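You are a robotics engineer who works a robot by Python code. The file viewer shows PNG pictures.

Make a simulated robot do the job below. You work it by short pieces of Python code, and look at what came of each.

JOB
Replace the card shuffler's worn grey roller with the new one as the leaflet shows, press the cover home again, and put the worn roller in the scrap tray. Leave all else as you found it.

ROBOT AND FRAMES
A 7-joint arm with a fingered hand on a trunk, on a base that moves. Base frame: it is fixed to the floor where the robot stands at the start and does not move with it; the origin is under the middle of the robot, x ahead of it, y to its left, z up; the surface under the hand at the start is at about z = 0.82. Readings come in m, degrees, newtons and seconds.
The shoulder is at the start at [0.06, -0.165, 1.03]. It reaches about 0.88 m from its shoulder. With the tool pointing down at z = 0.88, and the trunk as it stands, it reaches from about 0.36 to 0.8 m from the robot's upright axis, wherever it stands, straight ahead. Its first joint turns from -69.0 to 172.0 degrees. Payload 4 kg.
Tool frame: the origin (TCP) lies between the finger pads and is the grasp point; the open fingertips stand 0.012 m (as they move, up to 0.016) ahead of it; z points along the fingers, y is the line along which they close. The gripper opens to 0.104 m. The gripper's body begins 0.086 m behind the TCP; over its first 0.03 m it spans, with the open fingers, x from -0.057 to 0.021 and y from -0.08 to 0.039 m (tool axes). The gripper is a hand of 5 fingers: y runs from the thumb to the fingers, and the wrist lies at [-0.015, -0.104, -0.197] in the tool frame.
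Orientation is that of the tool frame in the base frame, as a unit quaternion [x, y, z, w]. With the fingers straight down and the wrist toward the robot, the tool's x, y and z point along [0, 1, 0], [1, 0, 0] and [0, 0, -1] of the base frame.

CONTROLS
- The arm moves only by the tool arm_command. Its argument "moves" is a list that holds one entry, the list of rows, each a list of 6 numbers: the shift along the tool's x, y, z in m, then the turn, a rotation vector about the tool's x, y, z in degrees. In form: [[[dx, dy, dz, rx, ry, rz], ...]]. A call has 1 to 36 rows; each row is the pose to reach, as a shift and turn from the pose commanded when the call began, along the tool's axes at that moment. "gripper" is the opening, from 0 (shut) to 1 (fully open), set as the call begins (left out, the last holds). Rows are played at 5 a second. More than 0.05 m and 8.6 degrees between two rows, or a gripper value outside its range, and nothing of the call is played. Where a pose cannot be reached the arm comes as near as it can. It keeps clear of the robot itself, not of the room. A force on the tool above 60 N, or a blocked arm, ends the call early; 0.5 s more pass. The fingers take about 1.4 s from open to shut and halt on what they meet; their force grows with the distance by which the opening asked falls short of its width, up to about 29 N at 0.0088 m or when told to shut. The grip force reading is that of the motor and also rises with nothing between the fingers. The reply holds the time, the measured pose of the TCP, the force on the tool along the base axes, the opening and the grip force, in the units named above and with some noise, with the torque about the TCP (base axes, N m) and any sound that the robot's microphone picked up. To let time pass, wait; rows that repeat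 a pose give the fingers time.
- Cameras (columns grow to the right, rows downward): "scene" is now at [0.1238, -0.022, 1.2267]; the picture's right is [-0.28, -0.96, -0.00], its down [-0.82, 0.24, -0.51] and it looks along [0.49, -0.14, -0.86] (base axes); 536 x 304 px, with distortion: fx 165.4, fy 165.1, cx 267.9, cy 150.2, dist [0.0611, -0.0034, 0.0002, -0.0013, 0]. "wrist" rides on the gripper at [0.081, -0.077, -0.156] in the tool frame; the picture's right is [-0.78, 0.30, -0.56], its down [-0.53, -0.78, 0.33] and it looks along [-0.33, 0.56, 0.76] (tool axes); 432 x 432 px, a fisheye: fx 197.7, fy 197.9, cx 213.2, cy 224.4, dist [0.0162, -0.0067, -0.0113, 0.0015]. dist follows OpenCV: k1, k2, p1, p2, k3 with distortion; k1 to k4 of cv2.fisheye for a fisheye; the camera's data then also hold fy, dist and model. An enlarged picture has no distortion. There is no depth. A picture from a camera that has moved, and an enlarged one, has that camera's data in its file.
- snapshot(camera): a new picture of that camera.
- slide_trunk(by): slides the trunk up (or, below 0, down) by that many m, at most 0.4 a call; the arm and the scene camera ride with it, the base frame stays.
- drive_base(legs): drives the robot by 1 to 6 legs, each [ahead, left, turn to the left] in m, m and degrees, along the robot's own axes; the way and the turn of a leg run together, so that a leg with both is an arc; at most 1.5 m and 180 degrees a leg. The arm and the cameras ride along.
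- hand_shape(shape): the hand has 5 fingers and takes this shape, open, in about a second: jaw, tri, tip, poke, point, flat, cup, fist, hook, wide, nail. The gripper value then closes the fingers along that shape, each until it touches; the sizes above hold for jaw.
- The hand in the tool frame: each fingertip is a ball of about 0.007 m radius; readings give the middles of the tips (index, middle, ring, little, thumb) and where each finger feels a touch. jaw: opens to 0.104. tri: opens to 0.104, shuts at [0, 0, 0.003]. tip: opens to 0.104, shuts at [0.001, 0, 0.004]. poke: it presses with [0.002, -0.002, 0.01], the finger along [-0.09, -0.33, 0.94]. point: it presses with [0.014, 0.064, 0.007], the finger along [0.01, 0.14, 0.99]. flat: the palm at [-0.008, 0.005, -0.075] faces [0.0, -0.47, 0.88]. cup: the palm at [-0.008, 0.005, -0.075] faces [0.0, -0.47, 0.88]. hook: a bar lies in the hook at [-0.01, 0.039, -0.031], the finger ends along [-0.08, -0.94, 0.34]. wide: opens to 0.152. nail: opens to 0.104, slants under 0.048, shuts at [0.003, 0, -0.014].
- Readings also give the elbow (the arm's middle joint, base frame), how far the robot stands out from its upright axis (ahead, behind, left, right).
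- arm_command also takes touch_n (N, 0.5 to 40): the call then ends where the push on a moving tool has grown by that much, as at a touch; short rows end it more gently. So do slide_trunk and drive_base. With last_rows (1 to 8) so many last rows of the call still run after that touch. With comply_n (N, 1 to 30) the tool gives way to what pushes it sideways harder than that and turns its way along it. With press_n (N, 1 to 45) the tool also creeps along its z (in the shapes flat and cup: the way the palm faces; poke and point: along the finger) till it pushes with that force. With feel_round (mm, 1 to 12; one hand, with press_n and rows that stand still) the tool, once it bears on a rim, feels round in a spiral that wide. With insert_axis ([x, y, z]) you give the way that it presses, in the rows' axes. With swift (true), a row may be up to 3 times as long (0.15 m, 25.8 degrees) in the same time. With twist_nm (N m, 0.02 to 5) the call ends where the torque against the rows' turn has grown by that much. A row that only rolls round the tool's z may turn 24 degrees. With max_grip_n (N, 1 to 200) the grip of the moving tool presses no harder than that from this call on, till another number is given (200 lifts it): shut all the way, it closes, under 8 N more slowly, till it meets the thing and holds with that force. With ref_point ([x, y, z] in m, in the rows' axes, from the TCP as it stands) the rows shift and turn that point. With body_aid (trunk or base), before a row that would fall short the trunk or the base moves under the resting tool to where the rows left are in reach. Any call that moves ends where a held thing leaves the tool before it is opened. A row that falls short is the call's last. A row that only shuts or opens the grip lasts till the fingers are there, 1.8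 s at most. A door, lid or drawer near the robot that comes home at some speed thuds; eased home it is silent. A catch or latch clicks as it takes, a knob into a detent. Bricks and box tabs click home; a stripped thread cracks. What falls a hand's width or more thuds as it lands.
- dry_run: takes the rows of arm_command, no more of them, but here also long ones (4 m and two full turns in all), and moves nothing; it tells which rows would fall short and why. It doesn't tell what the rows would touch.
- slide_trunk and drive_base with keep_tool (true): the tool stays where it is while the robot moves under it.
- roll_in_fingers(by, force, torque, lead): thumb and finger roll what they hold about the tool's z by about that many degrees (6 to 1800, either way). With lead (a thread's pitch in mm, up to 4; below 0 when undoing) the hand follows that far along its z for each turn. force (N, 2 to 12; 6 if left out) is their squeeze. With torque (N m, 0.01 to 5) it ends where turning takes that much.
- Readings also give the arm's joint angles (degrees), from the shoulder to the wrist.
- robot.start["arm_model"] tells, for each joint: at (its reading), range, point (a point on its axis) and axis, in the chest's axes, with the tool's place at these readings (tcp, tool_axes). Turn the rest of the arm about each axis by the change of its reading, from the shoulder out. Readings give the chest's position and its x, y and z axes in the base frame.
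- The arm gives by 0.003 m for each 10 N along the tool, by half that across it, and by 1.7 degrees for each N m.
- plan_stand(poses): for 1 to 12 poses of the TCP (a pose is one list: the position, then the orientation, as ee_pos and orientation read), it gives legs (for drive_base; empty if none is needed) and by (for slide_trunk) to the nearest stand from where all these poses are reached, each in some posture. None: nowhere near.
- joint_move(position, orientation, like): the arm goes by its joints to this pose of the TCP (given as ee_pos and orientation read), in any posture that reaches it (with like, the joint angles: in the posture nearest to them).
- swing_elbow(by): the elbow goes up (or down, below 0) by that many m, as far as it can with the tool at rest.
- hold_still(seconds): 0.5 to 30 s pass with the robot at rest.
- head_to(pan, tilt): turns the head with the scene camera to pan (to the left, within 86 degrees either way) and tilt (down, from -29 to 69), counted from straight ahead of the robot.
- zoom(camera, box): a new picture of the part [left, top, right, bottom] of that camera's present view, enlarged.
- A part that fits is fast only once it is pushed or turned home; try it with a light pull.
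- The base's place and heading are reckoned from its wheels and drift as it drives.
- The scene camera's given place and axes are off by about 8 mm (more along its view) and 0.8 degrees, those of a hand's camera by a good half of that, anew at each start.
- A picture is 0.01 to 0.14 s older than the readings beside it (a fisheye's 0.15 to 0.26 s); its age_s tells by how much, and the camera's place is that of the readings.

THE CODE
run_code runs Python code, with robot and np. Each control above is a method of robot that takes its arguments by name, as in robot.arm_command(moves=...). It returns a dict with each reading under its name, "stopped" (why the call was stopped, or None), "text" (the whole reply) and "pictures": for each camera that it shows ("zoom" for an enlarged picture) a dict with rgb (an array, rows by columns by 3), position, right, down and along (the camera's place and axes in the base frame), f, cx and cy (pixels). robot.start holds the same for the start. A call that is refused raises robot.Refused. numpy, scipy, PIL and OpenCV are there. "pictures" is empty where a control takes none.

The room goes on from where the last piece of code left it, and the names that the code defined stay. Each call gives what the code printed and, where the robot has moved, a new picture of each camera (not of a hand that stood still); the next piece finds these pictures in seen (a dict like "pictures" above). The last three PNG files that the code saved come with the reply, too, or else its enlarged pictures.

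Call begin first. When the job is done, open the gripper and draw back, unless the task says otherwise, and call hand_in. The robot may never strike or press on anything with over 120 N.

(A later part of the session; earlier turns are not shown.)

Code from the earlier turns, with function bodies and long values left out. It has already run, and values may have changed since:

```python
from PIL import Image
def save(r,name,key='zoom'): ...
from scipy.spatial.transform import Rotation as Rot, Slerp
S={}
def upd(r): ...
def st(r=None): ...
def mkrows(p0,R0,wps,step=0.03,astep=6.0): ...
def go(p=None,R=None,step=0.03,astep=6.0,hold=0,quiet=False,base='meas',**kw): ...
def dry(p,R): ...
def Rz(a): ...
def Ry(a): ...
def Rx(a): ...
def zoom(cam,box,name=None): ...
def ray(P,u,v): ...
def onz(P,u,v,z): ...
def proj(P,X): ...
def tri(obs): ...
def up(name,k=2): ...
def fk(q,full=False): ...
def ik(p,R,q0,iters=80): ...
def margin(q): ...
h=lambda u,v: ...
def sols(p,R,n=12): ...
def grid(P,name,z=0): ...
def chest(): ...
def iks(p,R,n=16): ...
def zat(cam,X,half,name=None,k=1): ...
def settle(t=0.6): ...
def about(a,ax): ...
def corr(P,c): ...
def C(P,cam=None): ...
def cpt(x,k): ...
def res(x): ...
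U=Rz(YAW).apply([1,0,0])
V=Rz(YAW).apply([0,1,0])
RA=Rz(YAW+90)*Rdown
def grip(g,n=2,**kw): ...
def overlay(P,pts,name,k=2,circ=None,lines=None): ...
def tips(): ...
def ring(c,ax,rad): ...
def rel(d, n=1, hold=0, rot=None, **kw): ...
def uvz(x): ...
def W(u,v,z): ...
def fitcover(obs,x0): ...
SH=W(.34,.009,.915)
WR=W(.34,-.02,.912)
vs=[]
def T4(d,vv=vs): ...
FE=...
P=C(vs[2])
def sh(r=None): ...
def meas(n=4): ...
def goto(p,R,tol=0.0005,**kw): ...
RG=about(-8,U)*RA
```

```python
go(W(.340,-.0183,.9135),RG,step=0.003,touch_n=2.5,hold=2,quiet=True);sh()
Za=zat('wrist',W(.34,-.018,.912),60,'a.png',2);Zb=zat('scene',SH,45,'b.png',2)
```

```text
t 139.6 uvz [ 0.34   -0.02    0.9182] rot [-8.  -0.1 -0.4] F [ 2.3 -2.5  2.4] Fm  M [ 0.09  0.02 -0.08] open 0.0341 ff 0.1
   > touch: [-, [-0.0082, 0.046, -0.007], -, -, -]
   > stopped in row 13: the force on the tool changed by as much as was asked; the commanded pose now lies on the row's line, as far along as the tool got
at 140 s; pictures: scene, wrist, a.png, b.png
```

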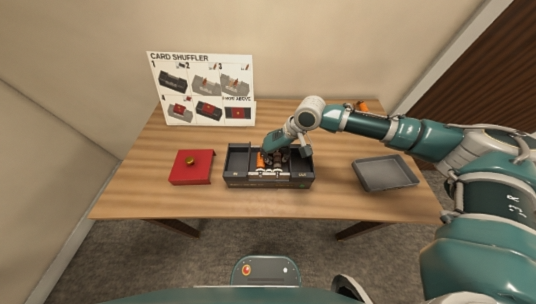

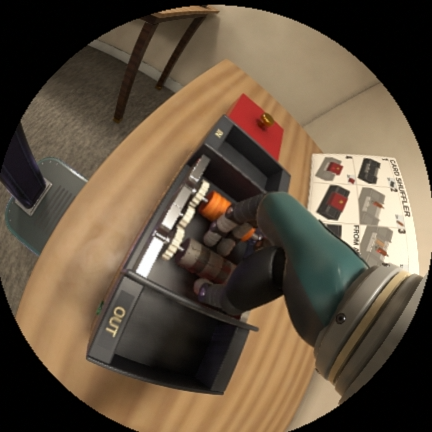

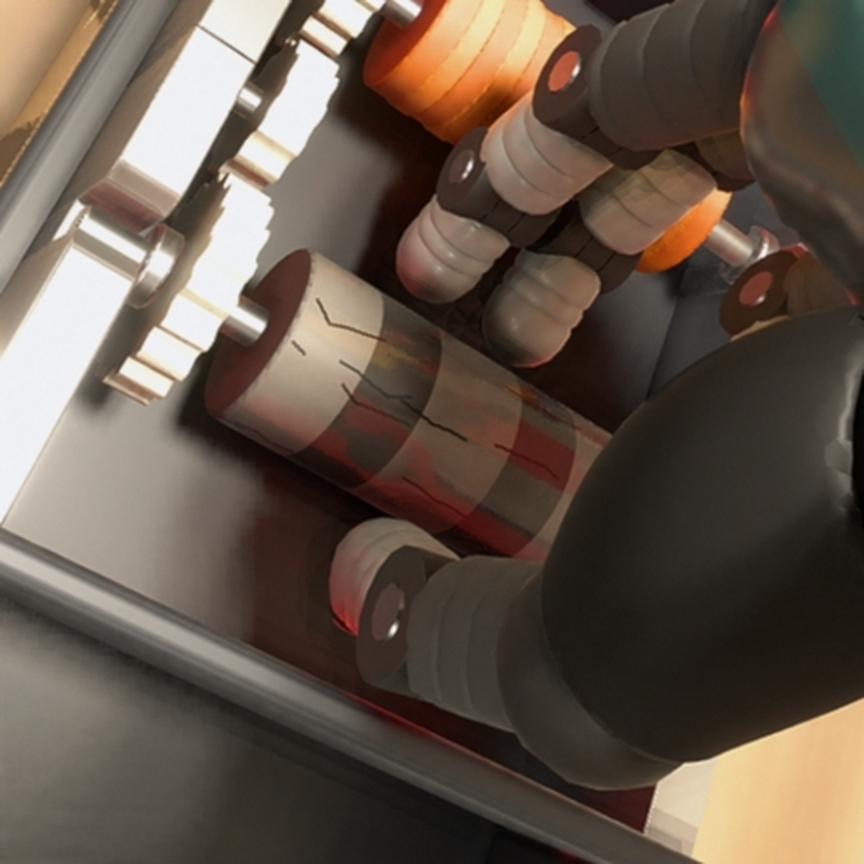

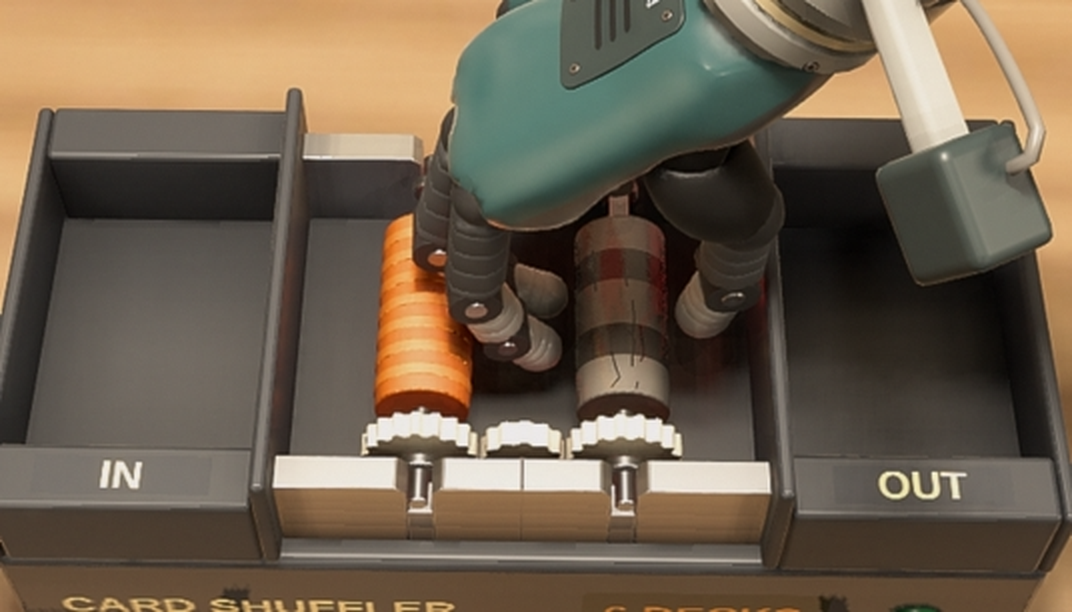

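```python
rel([0,0,.003],hold=1)
RG=about(-3,U)*RA
go(W(.340,-.0188,.921),RG,astep=1.5,hold=1,quiet=True,touch_n=3);sh()
grip(0.30,2);sh()
go(W(.340,-.0188,.914),RG,step=0.0015,touch_n=2.5,hold=2,quiet=True);sh();print(S['r']['fingertips'])
Za=zat('wrist',W(.34,-.018,.912),60,'a.png',2);Zb=zat('scene',SH,45,'b.png',2)
```

```text
t 142.0 uvz [ 0.3402 -0.0183  0.9207] rot [-3.3  0.2  0. ] F [-0.6 -1.7  1.9] Fm  M [ 0.07 -0.05  0.01] open 0.0343 ff 0.1
   > touch: [-, [-0.0076, 0.0448, -0.0024], -, -, -]
t 142.8 uvz [ 0.3401 -0.018   0.9203] rot [-3.3  0.2  0. ] F [-0.4 -0.1  0.1] Fm [-0.1 -0.6  0.7] M [-0.01 -0.   -0.01] open 0.0311 ff 0.1
t 144.6 uvz [ 0.3391 -0.0204  0.9129] rot [-2.8  0.1  0. ] F [ 0.2 -0.9  0.7] Fm [ 0.2 -1.   0.6] M [ 0.03 -0.02 -0.04] open 0.0315 ff 0.0
   > touch: [-, [-0.0078, 0.0449, -0.007], -, -, -]
[[0.0084, 0.0221, 0.0038], [-0.0089, 0.0219, 0.0047], [-0.025, -0.007, -0.0552], [-0.036, -0.0078, -0.0618], [0.0003, -0.0244, 0.0035]]
at 145 s; pictures: scene, wrist, a.png, b.png
```

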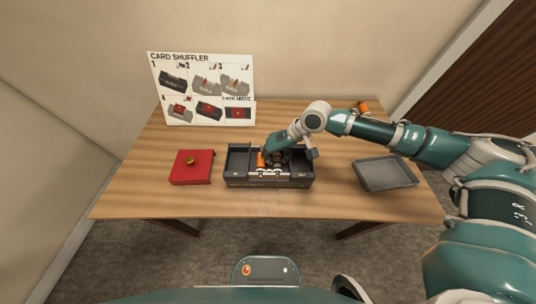

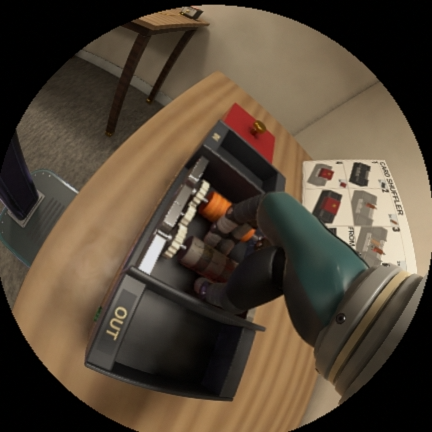

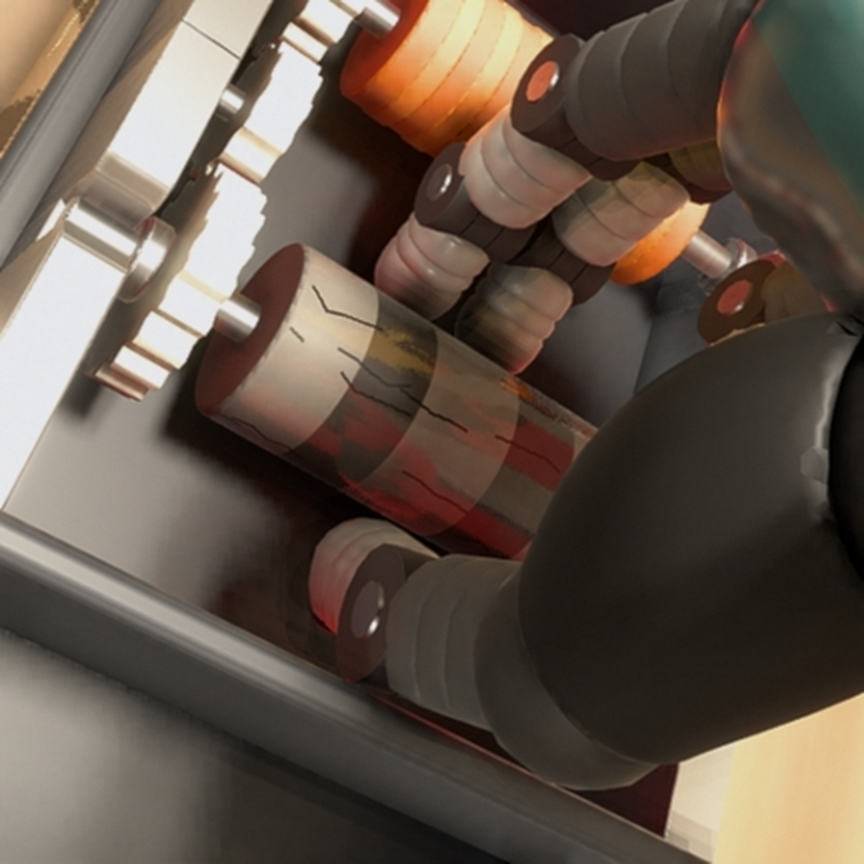

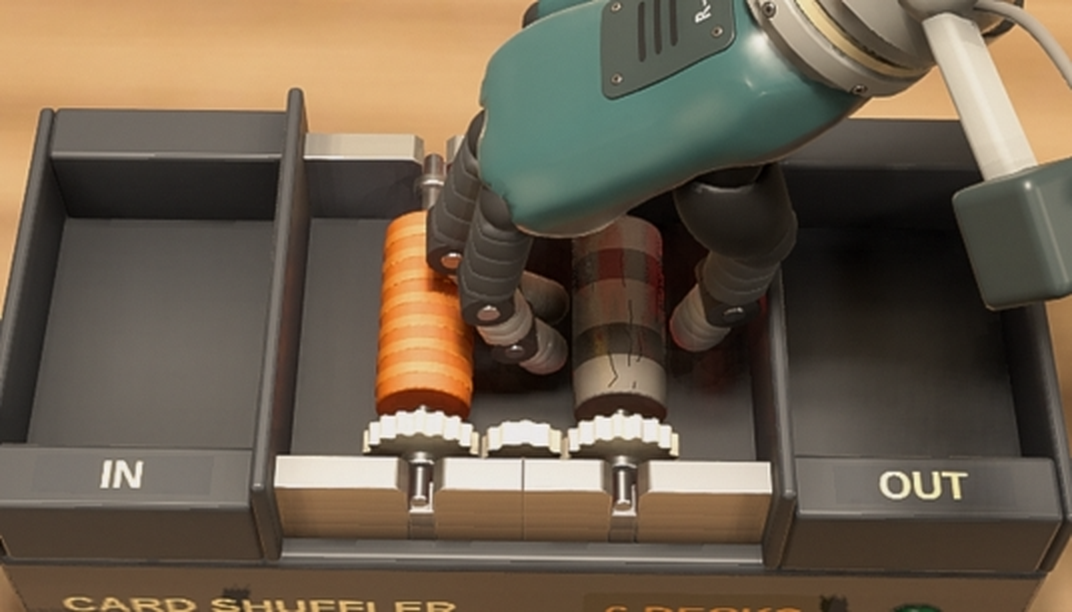

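```python
grip(0,4,max_grip_n=12);sh();print(S['r']['fingertips'])
settle();sh()
WGRIP=(S['p'].copy(),S['R']);Zw0=zat('wrist',W(.34,-.018,.912),70);Zw0s=zat('scene',SH,45)
for i in range(3):
    r=rel([0,0,.002],hold=2);sh()
    if r['stopped'] or abs(r['mean force'][2])>15: break
Za=zat('wrist',W(.34,-.018,.918),70,'a.png',2);Zb=zat('scene',SH,45,'b.png',2)
```

```text
t 146.9 uvz [ 0.3394 -0.0202  0.9125] rot [-2.9  0.2  0.1] F [-0.6 -2.   0.9] Fm [-0.5 -0.9  0.2] M [-0.01  0.01  0.01] open 0.0246 ff 12.0
   > touch: [[0.0084, 0.0134, 0.0031], [-0.0087, 0.013, 0.0027], -, -, [-0.0003, -0.0136, 0.0023]]
[[0.008, 0.0184, 0.0036], [-0.0089, 0.0181, 0.0028], [-0.0246, -0.0049, -0.0647], [-0.0369, -0.0054, -0.0699], [-0.0005, -0.0188, 0.0035]]
t 147.5 uvz [ 0.3395 -0.0202  0.9126] rot [-2.9  0.2  0.1] F [-1.6 -2.9 -0.2] Fm [-1.2 -1.9 -0.1] M [ 0.    0.02 -0.01] open 0.0242 ff 12.1
   > touch: [[0.0076, 0.0133, 0.0024], [-0.0094, 0.0128, 0.0031], -, -, [-0.0001, -0.0145, 0.0025]]
t 148.2 uvz [ 0.3405 -0.0201  0.915 ] rot [-2.8  0.3  0.1] F [-2.1 -1.7 -0.7] Fm [-1.7 -1.3 -1.1] M [ 0.01 -0.03  0.01] open 0.0242 ff 11.9
   > touch: [[0.0085, 0.0126, 0.0019], [-0.0093, 0.014, 0.0033], -, -, [-0.0003, -0.0138, 0.0025]]
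t 148.9 uvz [ 0.3398 -0.0207  0.9166] rot [-2.8  0.4  0. ] F [-1.3 -2.4 -2.7] Fm [-1.7 -2.2 -3.4] M [0.04 0.02 0.03] open 0.0241 ff 11.8
   > touch: [[0.0082, 0.0136, 0.0032], [-0.0095, 0.0127, 0.0039], -, -, [-0.0006, -0.0144, 0.0013]]
t 149.6 uvz [ 0.3398 -0.0188  0.919 ] rot [-2.8  0.4  0. ] F [-1.8 -3.  -3.3] Fm [-1.5 -3.1 -3. ] M [0.   0.05 0.02] open 0.0244 ff 11.9
   > touch: [[0.0074, 0.0136, 0.0038], [-0.0088, 0.0122, 0.0031], -, -, [-0.0002, -0.0136, 0.0019]]
at 150 s; pictures: scene, wrist, a.png, b.png
```

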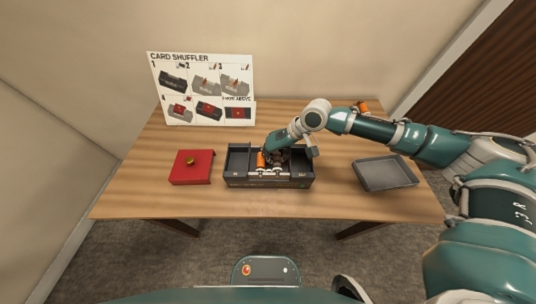

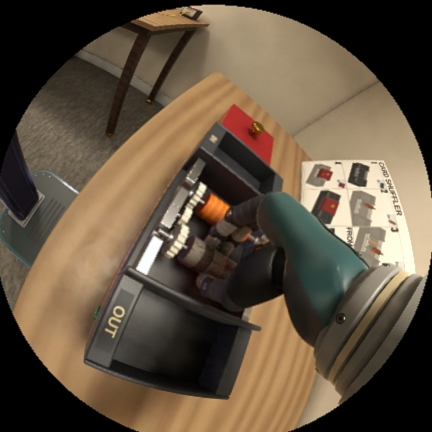

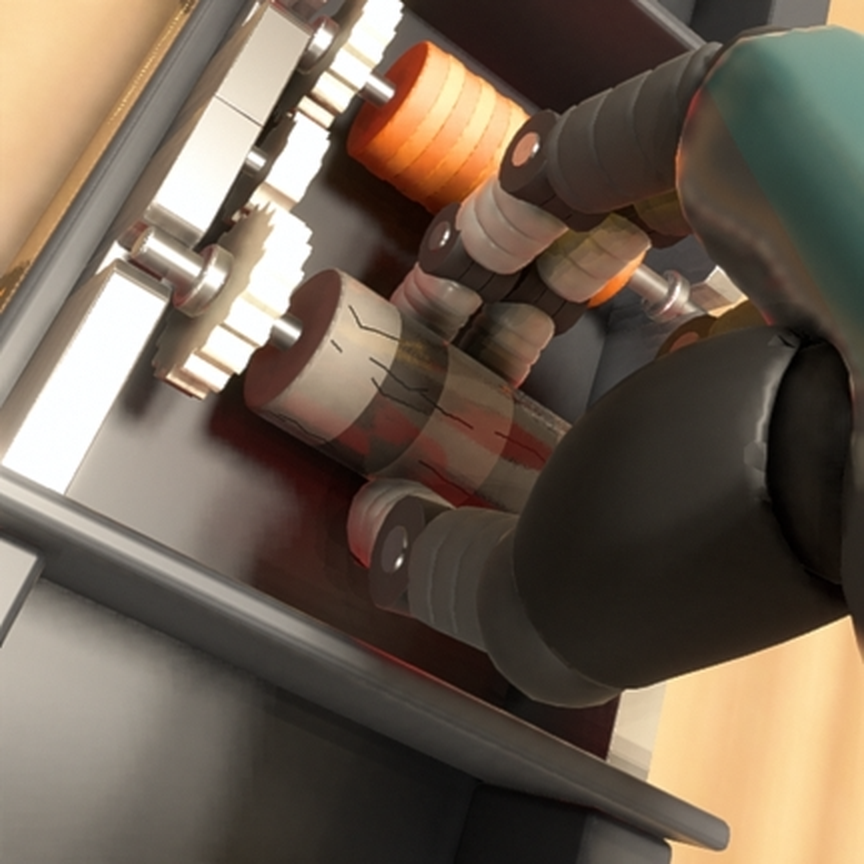

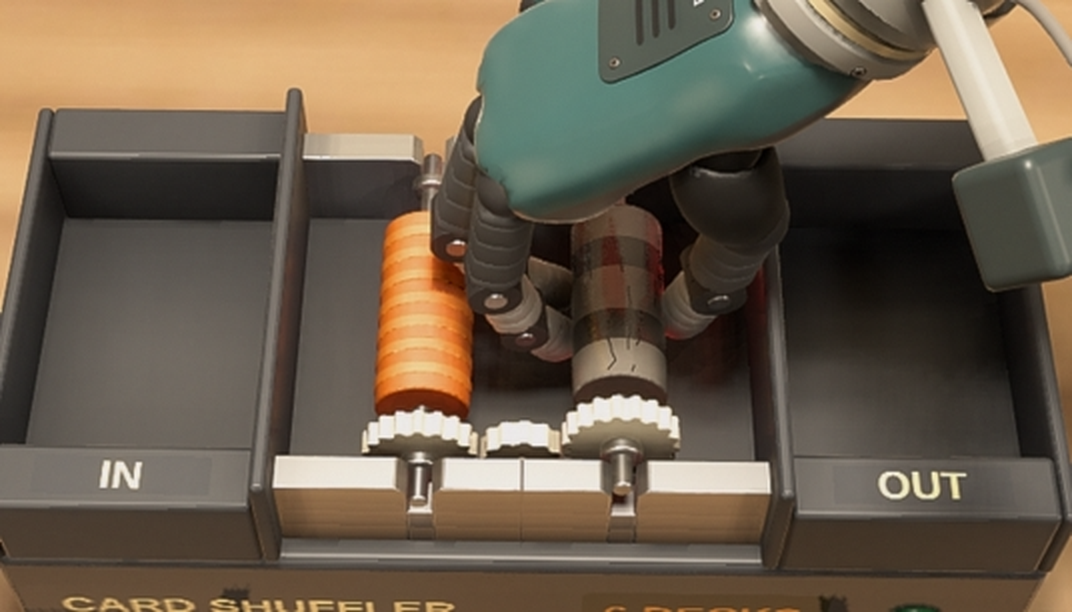

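```python
r=rel(W(-.0007,-.001,.002),hold=2);sh()
for i in range(3):
    r=rel([0,0,.004],n=2,hold=2);sh()
    if r['stopped'] or abs(r['mean force'][2])>8: break
Za=zat('wrist',S['p'],70,'a.png',2);Zb=zat('scene',SH,45,'b.png',2)
```

```text
t 150.3 uvz [ 0.3399 -0.0198  0.921 ] rot [-2.8  0.3  0. ] F [ 1.  -1.4 -0.9] Fm [ 0.5 -1.5 -1.2] M [-0.02 -0.03  0.02] open 0.0244 ff 12.1
   > touch: [[0.0078, 0.0127, 0.0028], [-0.0086, 0.0128, 0.0032], -, -, [-0.0001, -0.0139, 0.0023]]
t 151.2 uvz [ 0.3405 -0.0188  0.9246] rot [-2.8  0.4  0.1] F [ 0.7  1.  -1. ] Fm [ 0.2 -0.3 -0.6] M [-0.02 -0.01  0.02] open 0.0244 ff 11.3
   > touch: [[0.0085, 0.0128, 0.0045], [-0.0091, 0.0142, 0.002], -, -, [-0.0004, -0.0135, 0.0025]]
t 152.2 uvz [ 0.3394 -0.0198  0.9293] rot [-2.8  0.4  0. ] F [-0.7 -0.5 -0.8] Fm [-0.5  0.1 -0.7] M [-0.05 -0.02 -0.02] open 0.0243 ff 11.8
   > touch: [[0.0079, 0.0132, 0.0038], [-0.009, 0.0142, 0.003], -, -, [-0.0003, -0.0136, 0.0017]]
t 153.1 uvz [ 0.3402 -0.0203  0.9334] rot [-2.8  0.4  0. ] F [-0.2 -0.8 -1.3] Fm [ 0.1 -0.6 -0.8] M [ 0.01  0.01 -0.01] open 0.0242 ff 11.7
   > touch: [[0.0078, 0.014, 0.0032], [-0.0085, 0.0139, 0.0037], -, -, [0.0003, -0.0132, 0.0014]]
at 153 s; pictures: scene, wrist, a.png, b.png
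```

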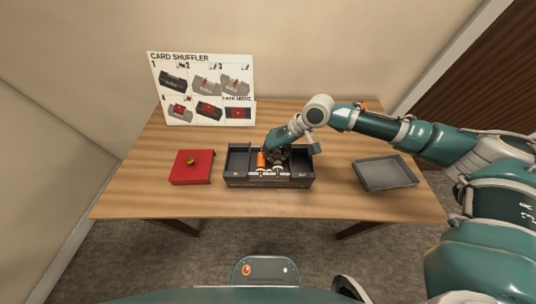

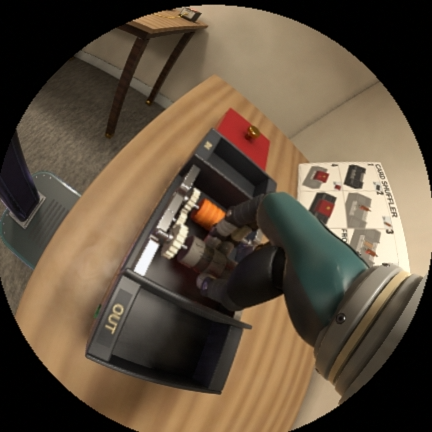

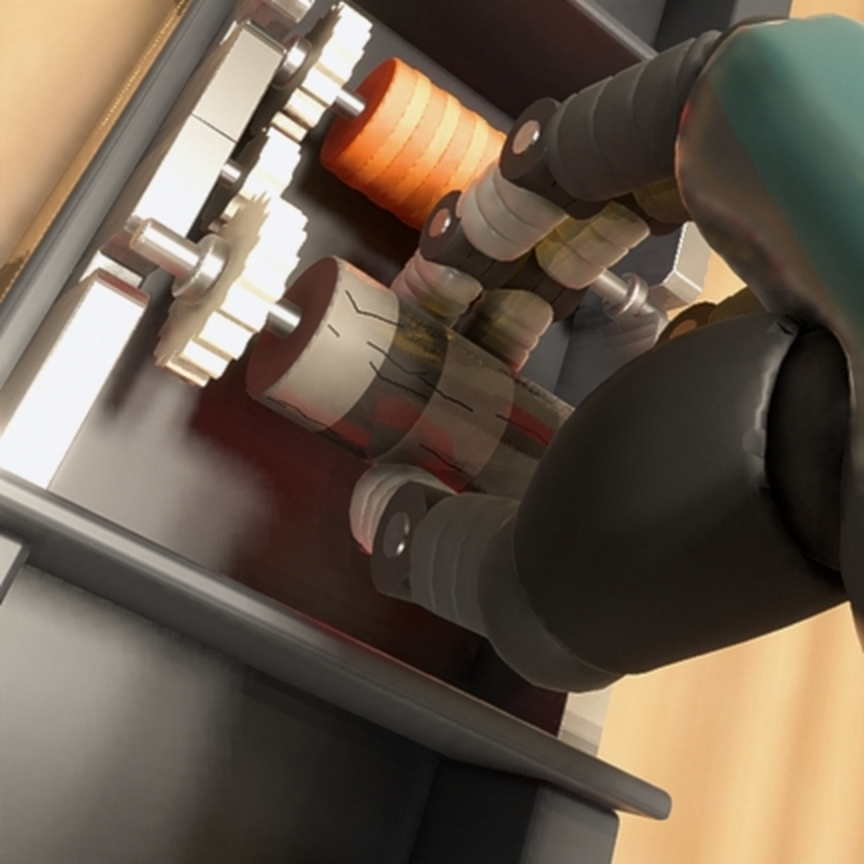

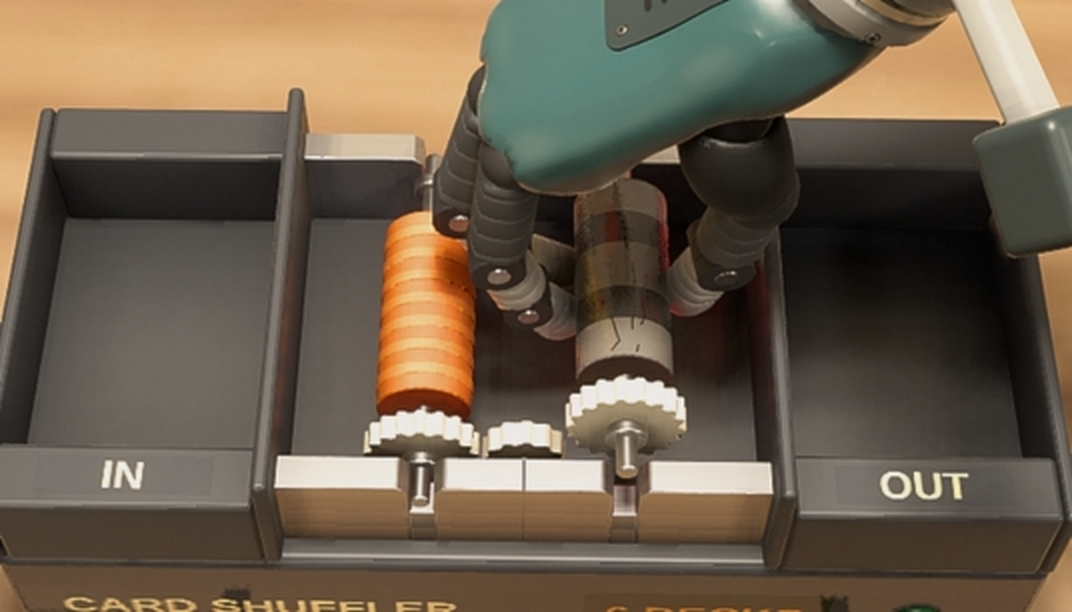

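```python
r=rel([0,0,.07],n=8,hold=1);sh()
Zh0=zat('wrist',S['p'],70);Zh0s=zat('scene',S['p'],45)
go(W(.52,-.16,1.0),RA,step=0.02,quiet=True);sh()
go(W(.52,-.16,.86),RA,step=0.015,quiet=True,hold=1);sh()
r=rel([0,0,-.03],n=20,touch_n=2);sh()
settle();sh()
Za=zat('wrist',S['p'],70,'a.png',2);Zb=zat('scene',S['p'],45,'b.png',2)
```

```text
t 155.1 uvz [ 0.3383 -0.0198  1.0029] rot [-2.8  0.3  0. ] F [-0.1  0.4 -0.8] Fm  M [0.03 0.02 0.01] open 0.0242 ff 11.8
   > touch: [[0.007, 0.0144, 0.0041], [-0.0089, 0.0143, 0.0046], -, -, [0.0011, -0.0136, 0.0017]]
t 158.0 uvz [ 0.5212 -0.1584  1.0006] rot [0.  0.  0.1] F [-0.6 -0.5 -0.5] Fm  M [ 0.01 -0.02  0.03] open 0.0242 ff 11.9
   > touch: [[0.008, 0.0137, 0.0044], [-0.009, 0.0138, 0.0042], -, -, [0.0003, -0.0136, 0.0021]]
t 160.6 uvz [ 0.52   -0.1616  0.8606] rot [-0.1 -0.1  0. ] F [ 0.5  0.1 -1.1] Fm  M [ 0.03 -0.02 -0.01] open 0.0236 ff 12.3
   > touch: [[0.0079, 0.0146, 0.0032], [-0.009, 0.0139, 0.0042], -, -, [0.0004, -0.0144, 0.0032]]
t 164.8 uvz [ 0.52   -0.1609  0.8352] rot [-0.1 -0.   0. ] F [-0.5  0.   0.8] Fm  M [-0.01  0.01  0.  ] open 0.0236 ff 12.6
   > touch: [[0.0082, 0.0129, 0.0038], [-0.0098, 0.014, 0.0044], -, -, [-0.0009, -0.0138, 0.0034]]
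   > stopped in row 19: the force on the tool changed by as much as was asked; the commanded pose now lies on the row's line, as far along as the tool got
t 165.4 uvz [ 0.5203 -0.1609  0.8352] rot [-0.1 -0.   0. ] F [ 0.  -0.4  0.5] Fm [-0.6 -0.2  0.2] M [-0.04  0.02 -0.04] open 0.0236 ff 12.0
   > touch: [[0.0078, 0.0126, 0.0039], [-0.0085, 0.0141, 0.0039], -, -, [0.0007, -0.0142, 0.0037]]
at 165 s; pictures: scene, wrist, a.png, b.png
```

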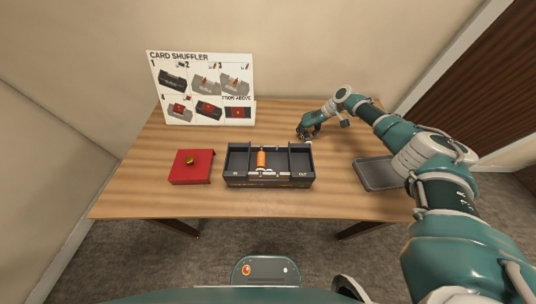

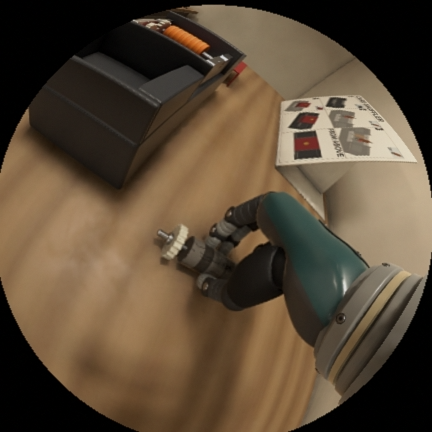

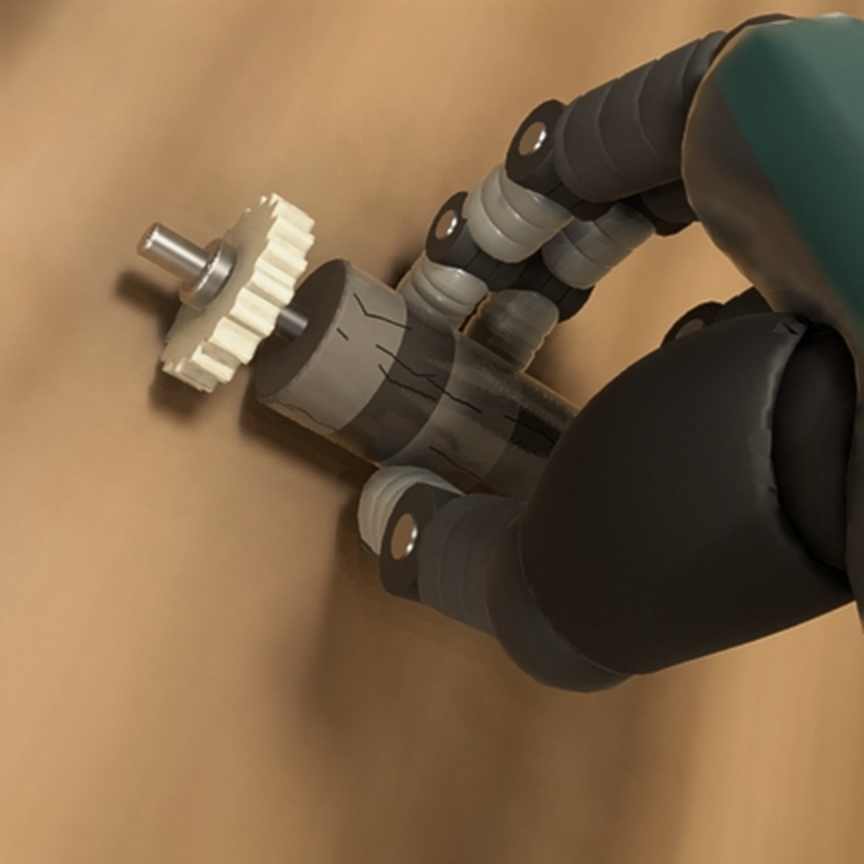

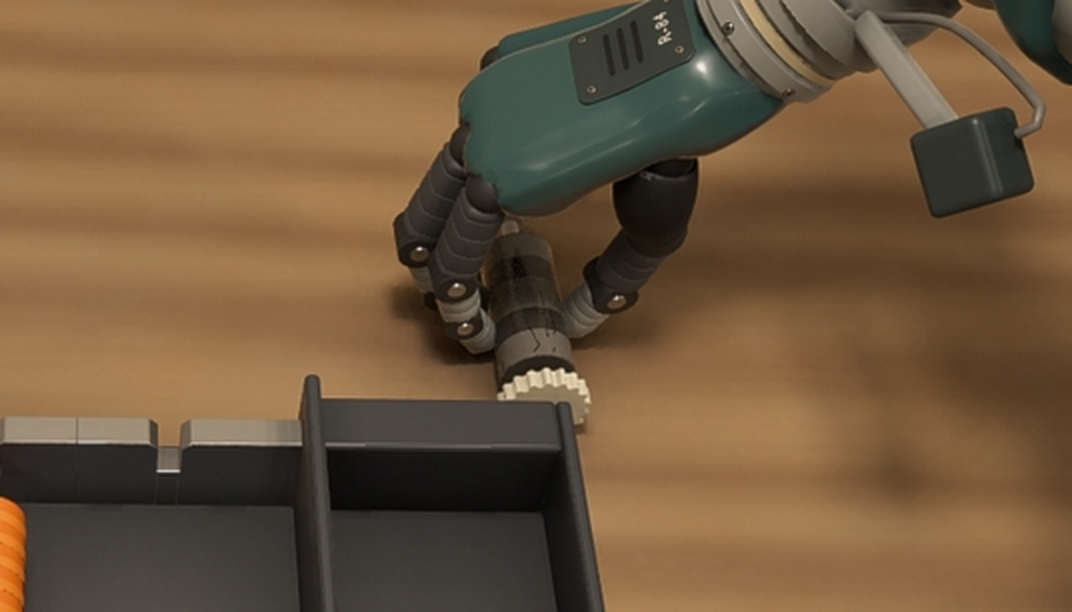

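```python
grip(0.29,4);sh();settle(1.5)
grip(0.42,3);settle(1.0);sh()
Z1a=zat('wrist',S['p'],70)
r=rel([0,0,.035],n=7,hold=1);sh();settle(2)
Z1b=zat('wrist',W(.52,-.16,.835),60);settle(2);Z1c=zat('wrist',W(.52,-.16,.835),60)
Image.fromarray(np.hstack([Z1a['rgb'],Z1b['rgb'],Z1c['rgb']])).save('a.png')
```

```text
t 167.3 uvz [ 0.5203 -0.1609  0.8352] rot [-0.1 -0.   0. ] F [-0.6 -0.9  0.3] Fm [-0.2  0.1  0.2] M [ 0.01 -0.02 -0.01] open 0.0296 ff 0.0
t 171.0 uvz [ 0.5203 -0.1608  0.8352] rot [-0.1 -0.   0. ] F [0.1 0.3 1.1] Fm [-0.2  0.2  0.1] M [-0.01 -0.01  0.  ] open 0.0424 ff 0.1
t 172.7 uvz [ 0.5207 -0.1622  0.8708] rot [-0.1 -0.1  0. ] F [ 0.3 -0.6  0.5] Fm  M [0.   0.   0.03] open 0.0424 ff 0.1
at 177 s; pictures: scene, wrist, a.png
```

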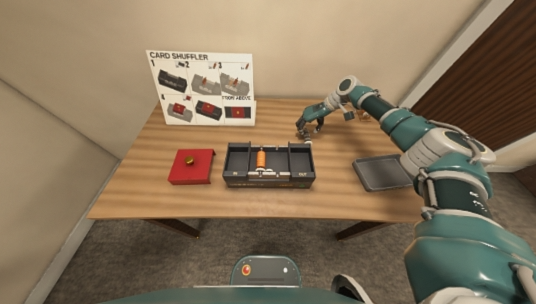

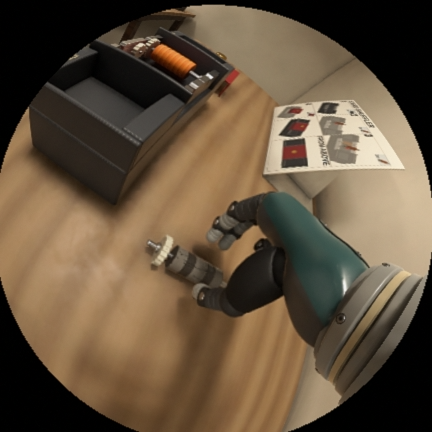

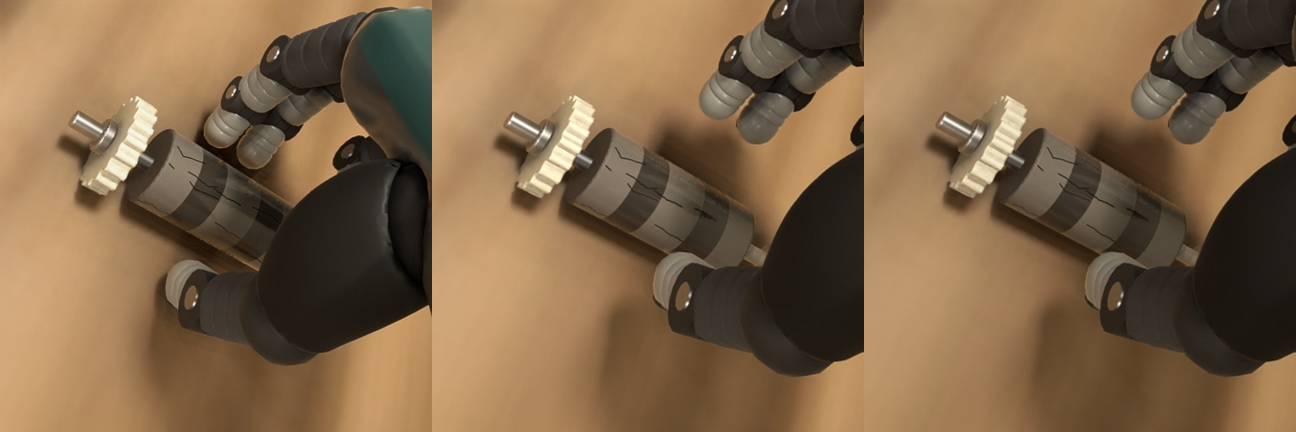

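```python
go(W(.50,-.16,1.03),RA,quiet=True)
go(W(.40,-.02,1.02),Rz(-35)*about(-15,U)*RA,quiet=True);settle()
Ze=zat('wrist',WR,50,'b.png',2)
go(W(.42,-.05,1.08),RA,quiet=True)
P=C(robot.snapshot(camera='scene')['pictures']['scene'],'scene')
Zl=zoom('scene',[130,170,410,304],'a.png');up('a.png')
for a in [(198,236),(337,240),(265,256),(232,280),(300,280)]: print(a,uvz(onz(P,*a,0)),uvz(onz(P,*a,0.2)))
print(S['r']['robot x, y, heading'],S['r']['stands out'],S['r']['chest position'])
print(robot.plan_stand(poses=[[float(x) for x in np.r_[W(.69,-.458,z),RA.as_quat()]] for z in (.845,.95)])['text'])
```

```text
(198, 236) [0.2176 0.5394 0.    ] [0.1911 0.4651 0.2   ]
(337, 240) [ 0.2023 -0.502   0.    ] [ 0.1779 -0.4296  0.2   ]
(265, 256) [0.0935 0.0322 0.    ] [0.0844 0.0293 0.2   ]
(232, 280) [-0.0358  0.2469  0.    ] [-0.0266  0.2138  0.2   ]
(300, 280) [-0.0316 -0.2024  0.    ] [-0.023  -0.1722  0.2   ]
[-0.0897, 0.0446, -17.1] [0.589, 0.24, 0.24, 0.473] [-0.0911, 0.0398, 1.2113]
legs: [[0.3, -0.225, 0.0]]
by: 0.0
at 183 s; pictures: scene, wrist, b.png, a.png
```

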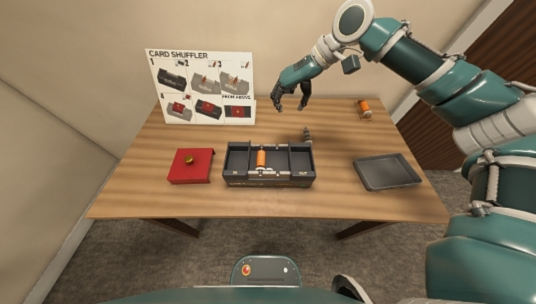

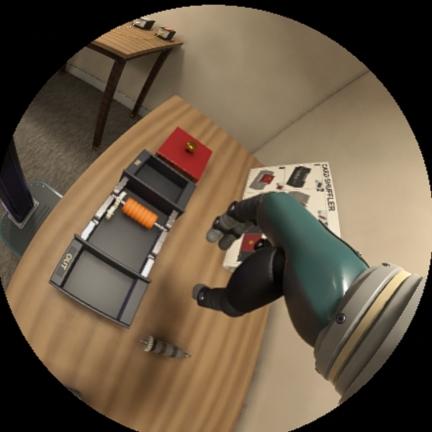

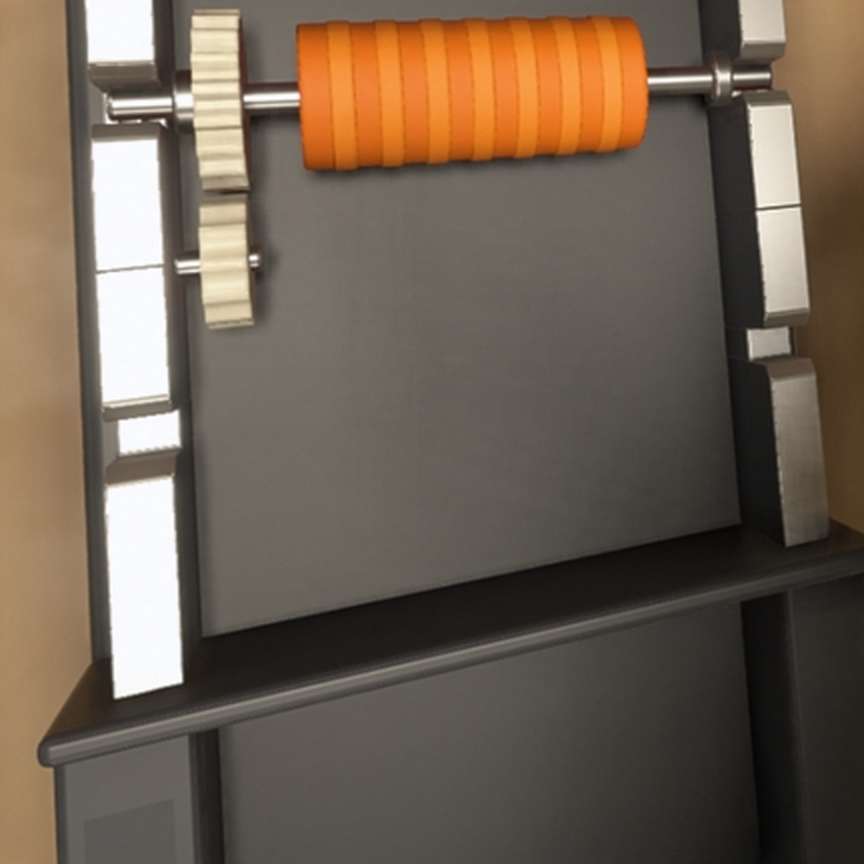

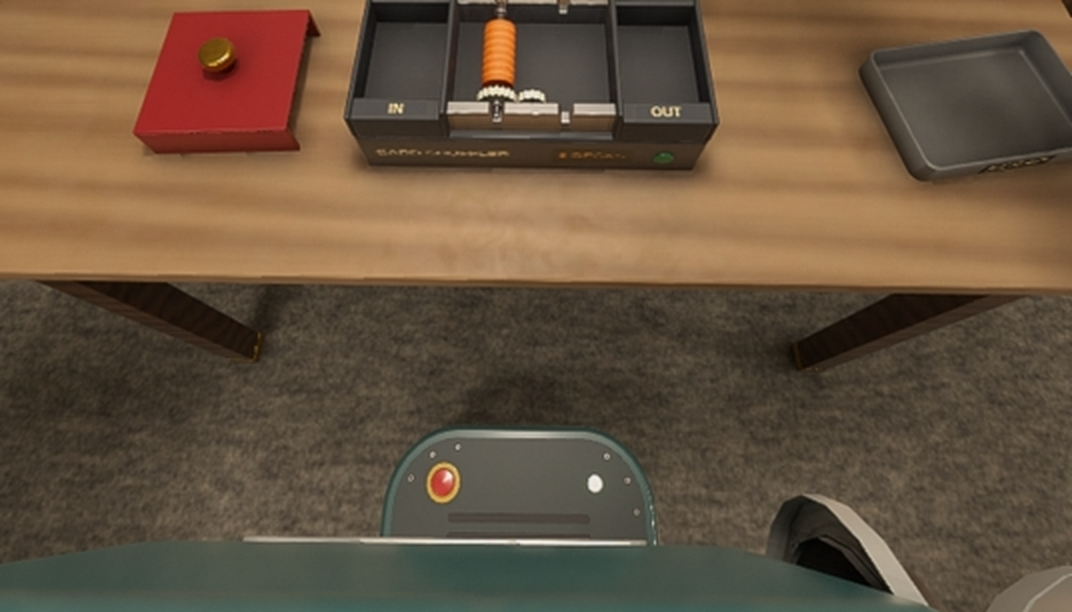

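```python
go(W(.36,-.22,1.05),Rz(50)*about(10,U)*RA,quiet=True);settle();st()
Pw=C(robot.snapshot(camera='wrist')['pictures']['wrist'],'wrist')
c=np.array(S['r']['chest position']);c[2]=0
L=[[c+W(du,0,z) for z in np.linspace(0.2,1.3,12)] for du in (0,0.1)]+[[c+W(du,0,.82) for du in np.linspace(-.2,.26,10)]]
overlay(Pw,[],'a.png',2,None,L)
```

```text
t 185.5 stop: None | pos [0.2773, -0.3162, 1.053] q [-0.275, 0.958, 0.083, -0.027] F [-0.4, 0.4, 0.6] M [0.01, 0.01, 0.0] open 0.0424 ff 0.1 J [80.0, 53.9, -70.6, 80.7, 129.2, -114.3, -98.8]
   > mean force: [0.1, 0.25, -0.11]
at 185 s; pictures: scene, wrist, a.png
```

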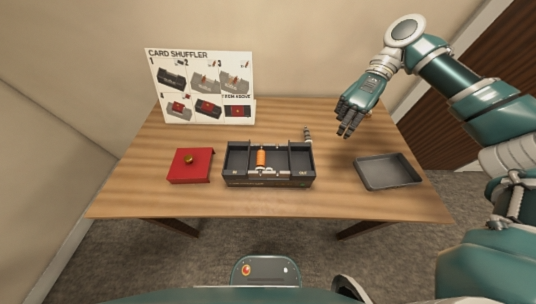

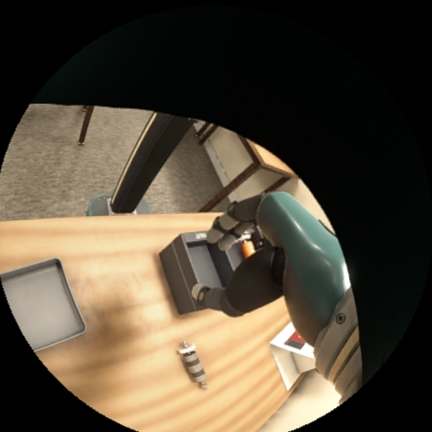

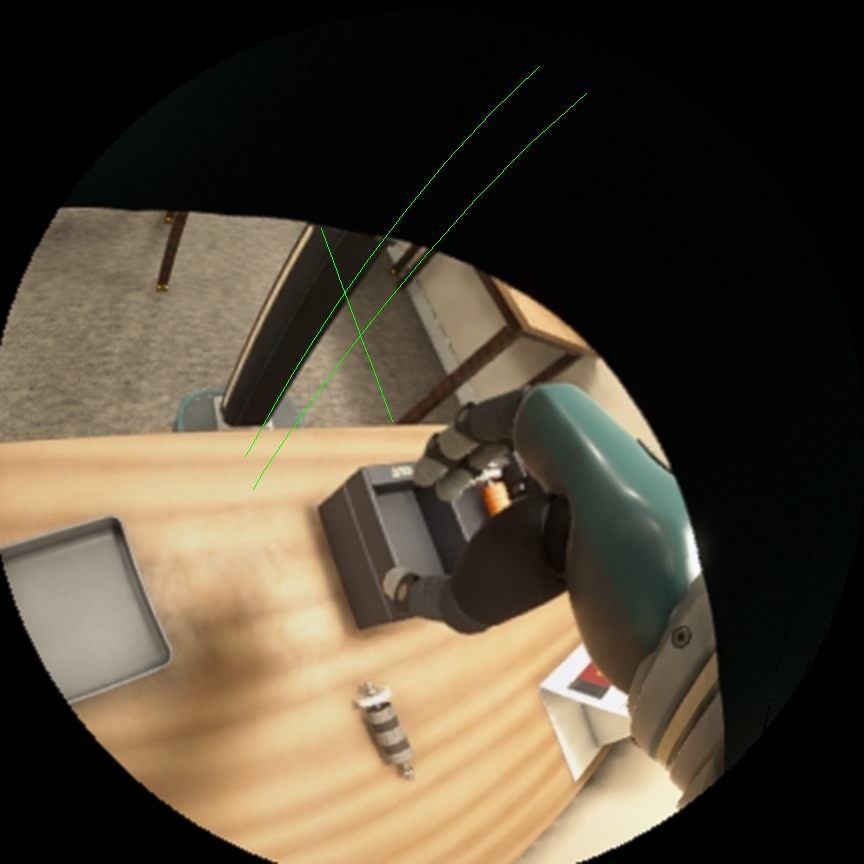

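```python
go(W(.38,-.15,1.06),RA,quiet=True);st()
r=upd(robot.drive_base(legs=[[0,-0.195,0],[0.175,0,0]]));st();print(r['robot x, y, heading'])
print(uvz(np.r_[r['robot x, y, heading'][:2],0]),uvz(S['p']))
```

```text
t 187.7 stop: None | pos [0.3151, -0.2596, 1.0572] q [0.154, 0.988, -0.001, 0.0] F [-0.2, -0.3, -0.2] M [-0.02, 0.04, 0.0] open 0.0424 ff 0.1 J [80.1, 62.0, -69.7, 102.6, 115.6, -77.9, -49.4]
   > joints allow a turn about the tool's z of: [200.0, -140.0]
t 191.3 stop: None | pos [0.4309, -0.4939, 1.0579] q [0.154, 0.988, 0.0, -0.002] F [0.5, -0.5, 0.5] M [0.02, -0.04, 0.01] open 0.0424 ff 0.0 J [80.1, 62.0, -69.6, 102.5, 115.7, -77.9, -49.6]
[0.0181, -0.1933, -16.9]
[ 0.0758 -0.1788  0.    ] [ 0.5602 -0.3403  1.0579]
at 191 s; pictures: scene, wrist
```

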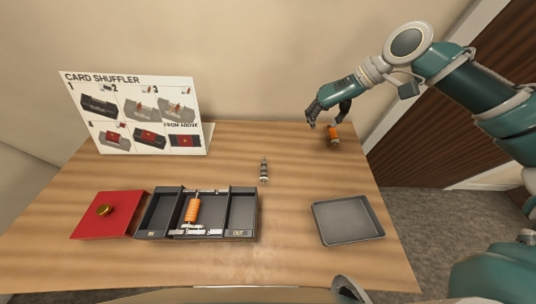

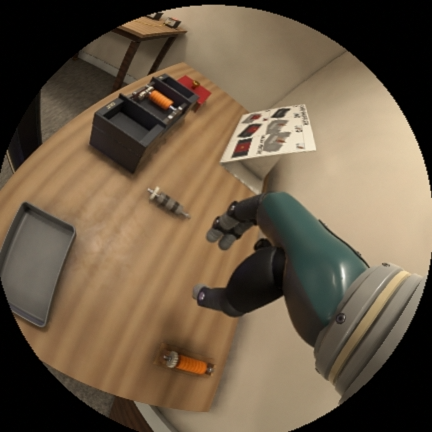

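```python
NR=W(.69,-.458,.845)
dry(NR+[0,0,.1],RA);dry(NR,RA)
for q in iks(NR,RA,8): print(np.round(q),round(margin(q)),fk(q,True)[2][3])
Za=zat('wrist',NR,40,'a.png',2);Zb=zat('scene',NR,40,'b.png',2)
Zt=zat('scene',W(.3,-.43,.83),50,'c.png',1)
```

```text
every row is in reach
fingertips at the last pose, as now bent (base frame): [[0.519, -0.615, 0.941], [0.535, -0.62, 0.941], [0.54, -0.659, 1.0], [0.55, -0.663, 1.007], [0.509, -0.674, 0.942]]
every row is in reach
fingertips at the last pose, as now bent (base frame): [[0.52, -0.615, 0.841], [0.536, -0.62, 0.841], [0.54, -0.659, 0.9], [0.55, -0.664, 0.907], [0.51, -0.674, 0.842]]
[  80.   41. -109.   43.  -37.   72.   77.] 38 [ 0.32   -0.3745 -0.0504]
[ 67.  42. -74.  43. 115. -80. -96.] 35 [ 0.3054 -0.3754 -0.0977]
[ 65.  41. -69.  43. -68.  81.  84.] 34 [ 0.3042 -0.3735 -0.1047]
[ 65.  41. -68.  43. 111. -82. -96.] 33 [ 0.3038 -0.3731 -0.1062]
[ 53.  32. -26.  43.  77. -95. -95.] 20 [ 0.3022 -0.338  -0.1598]
[  51.   24.   -2.   43.   53. -103.  -99.] 12 [ 0.3116 -0.3005 -0.1803]
at 191 s; pictures: scene, wrist, a.png, b.png, c.png
```

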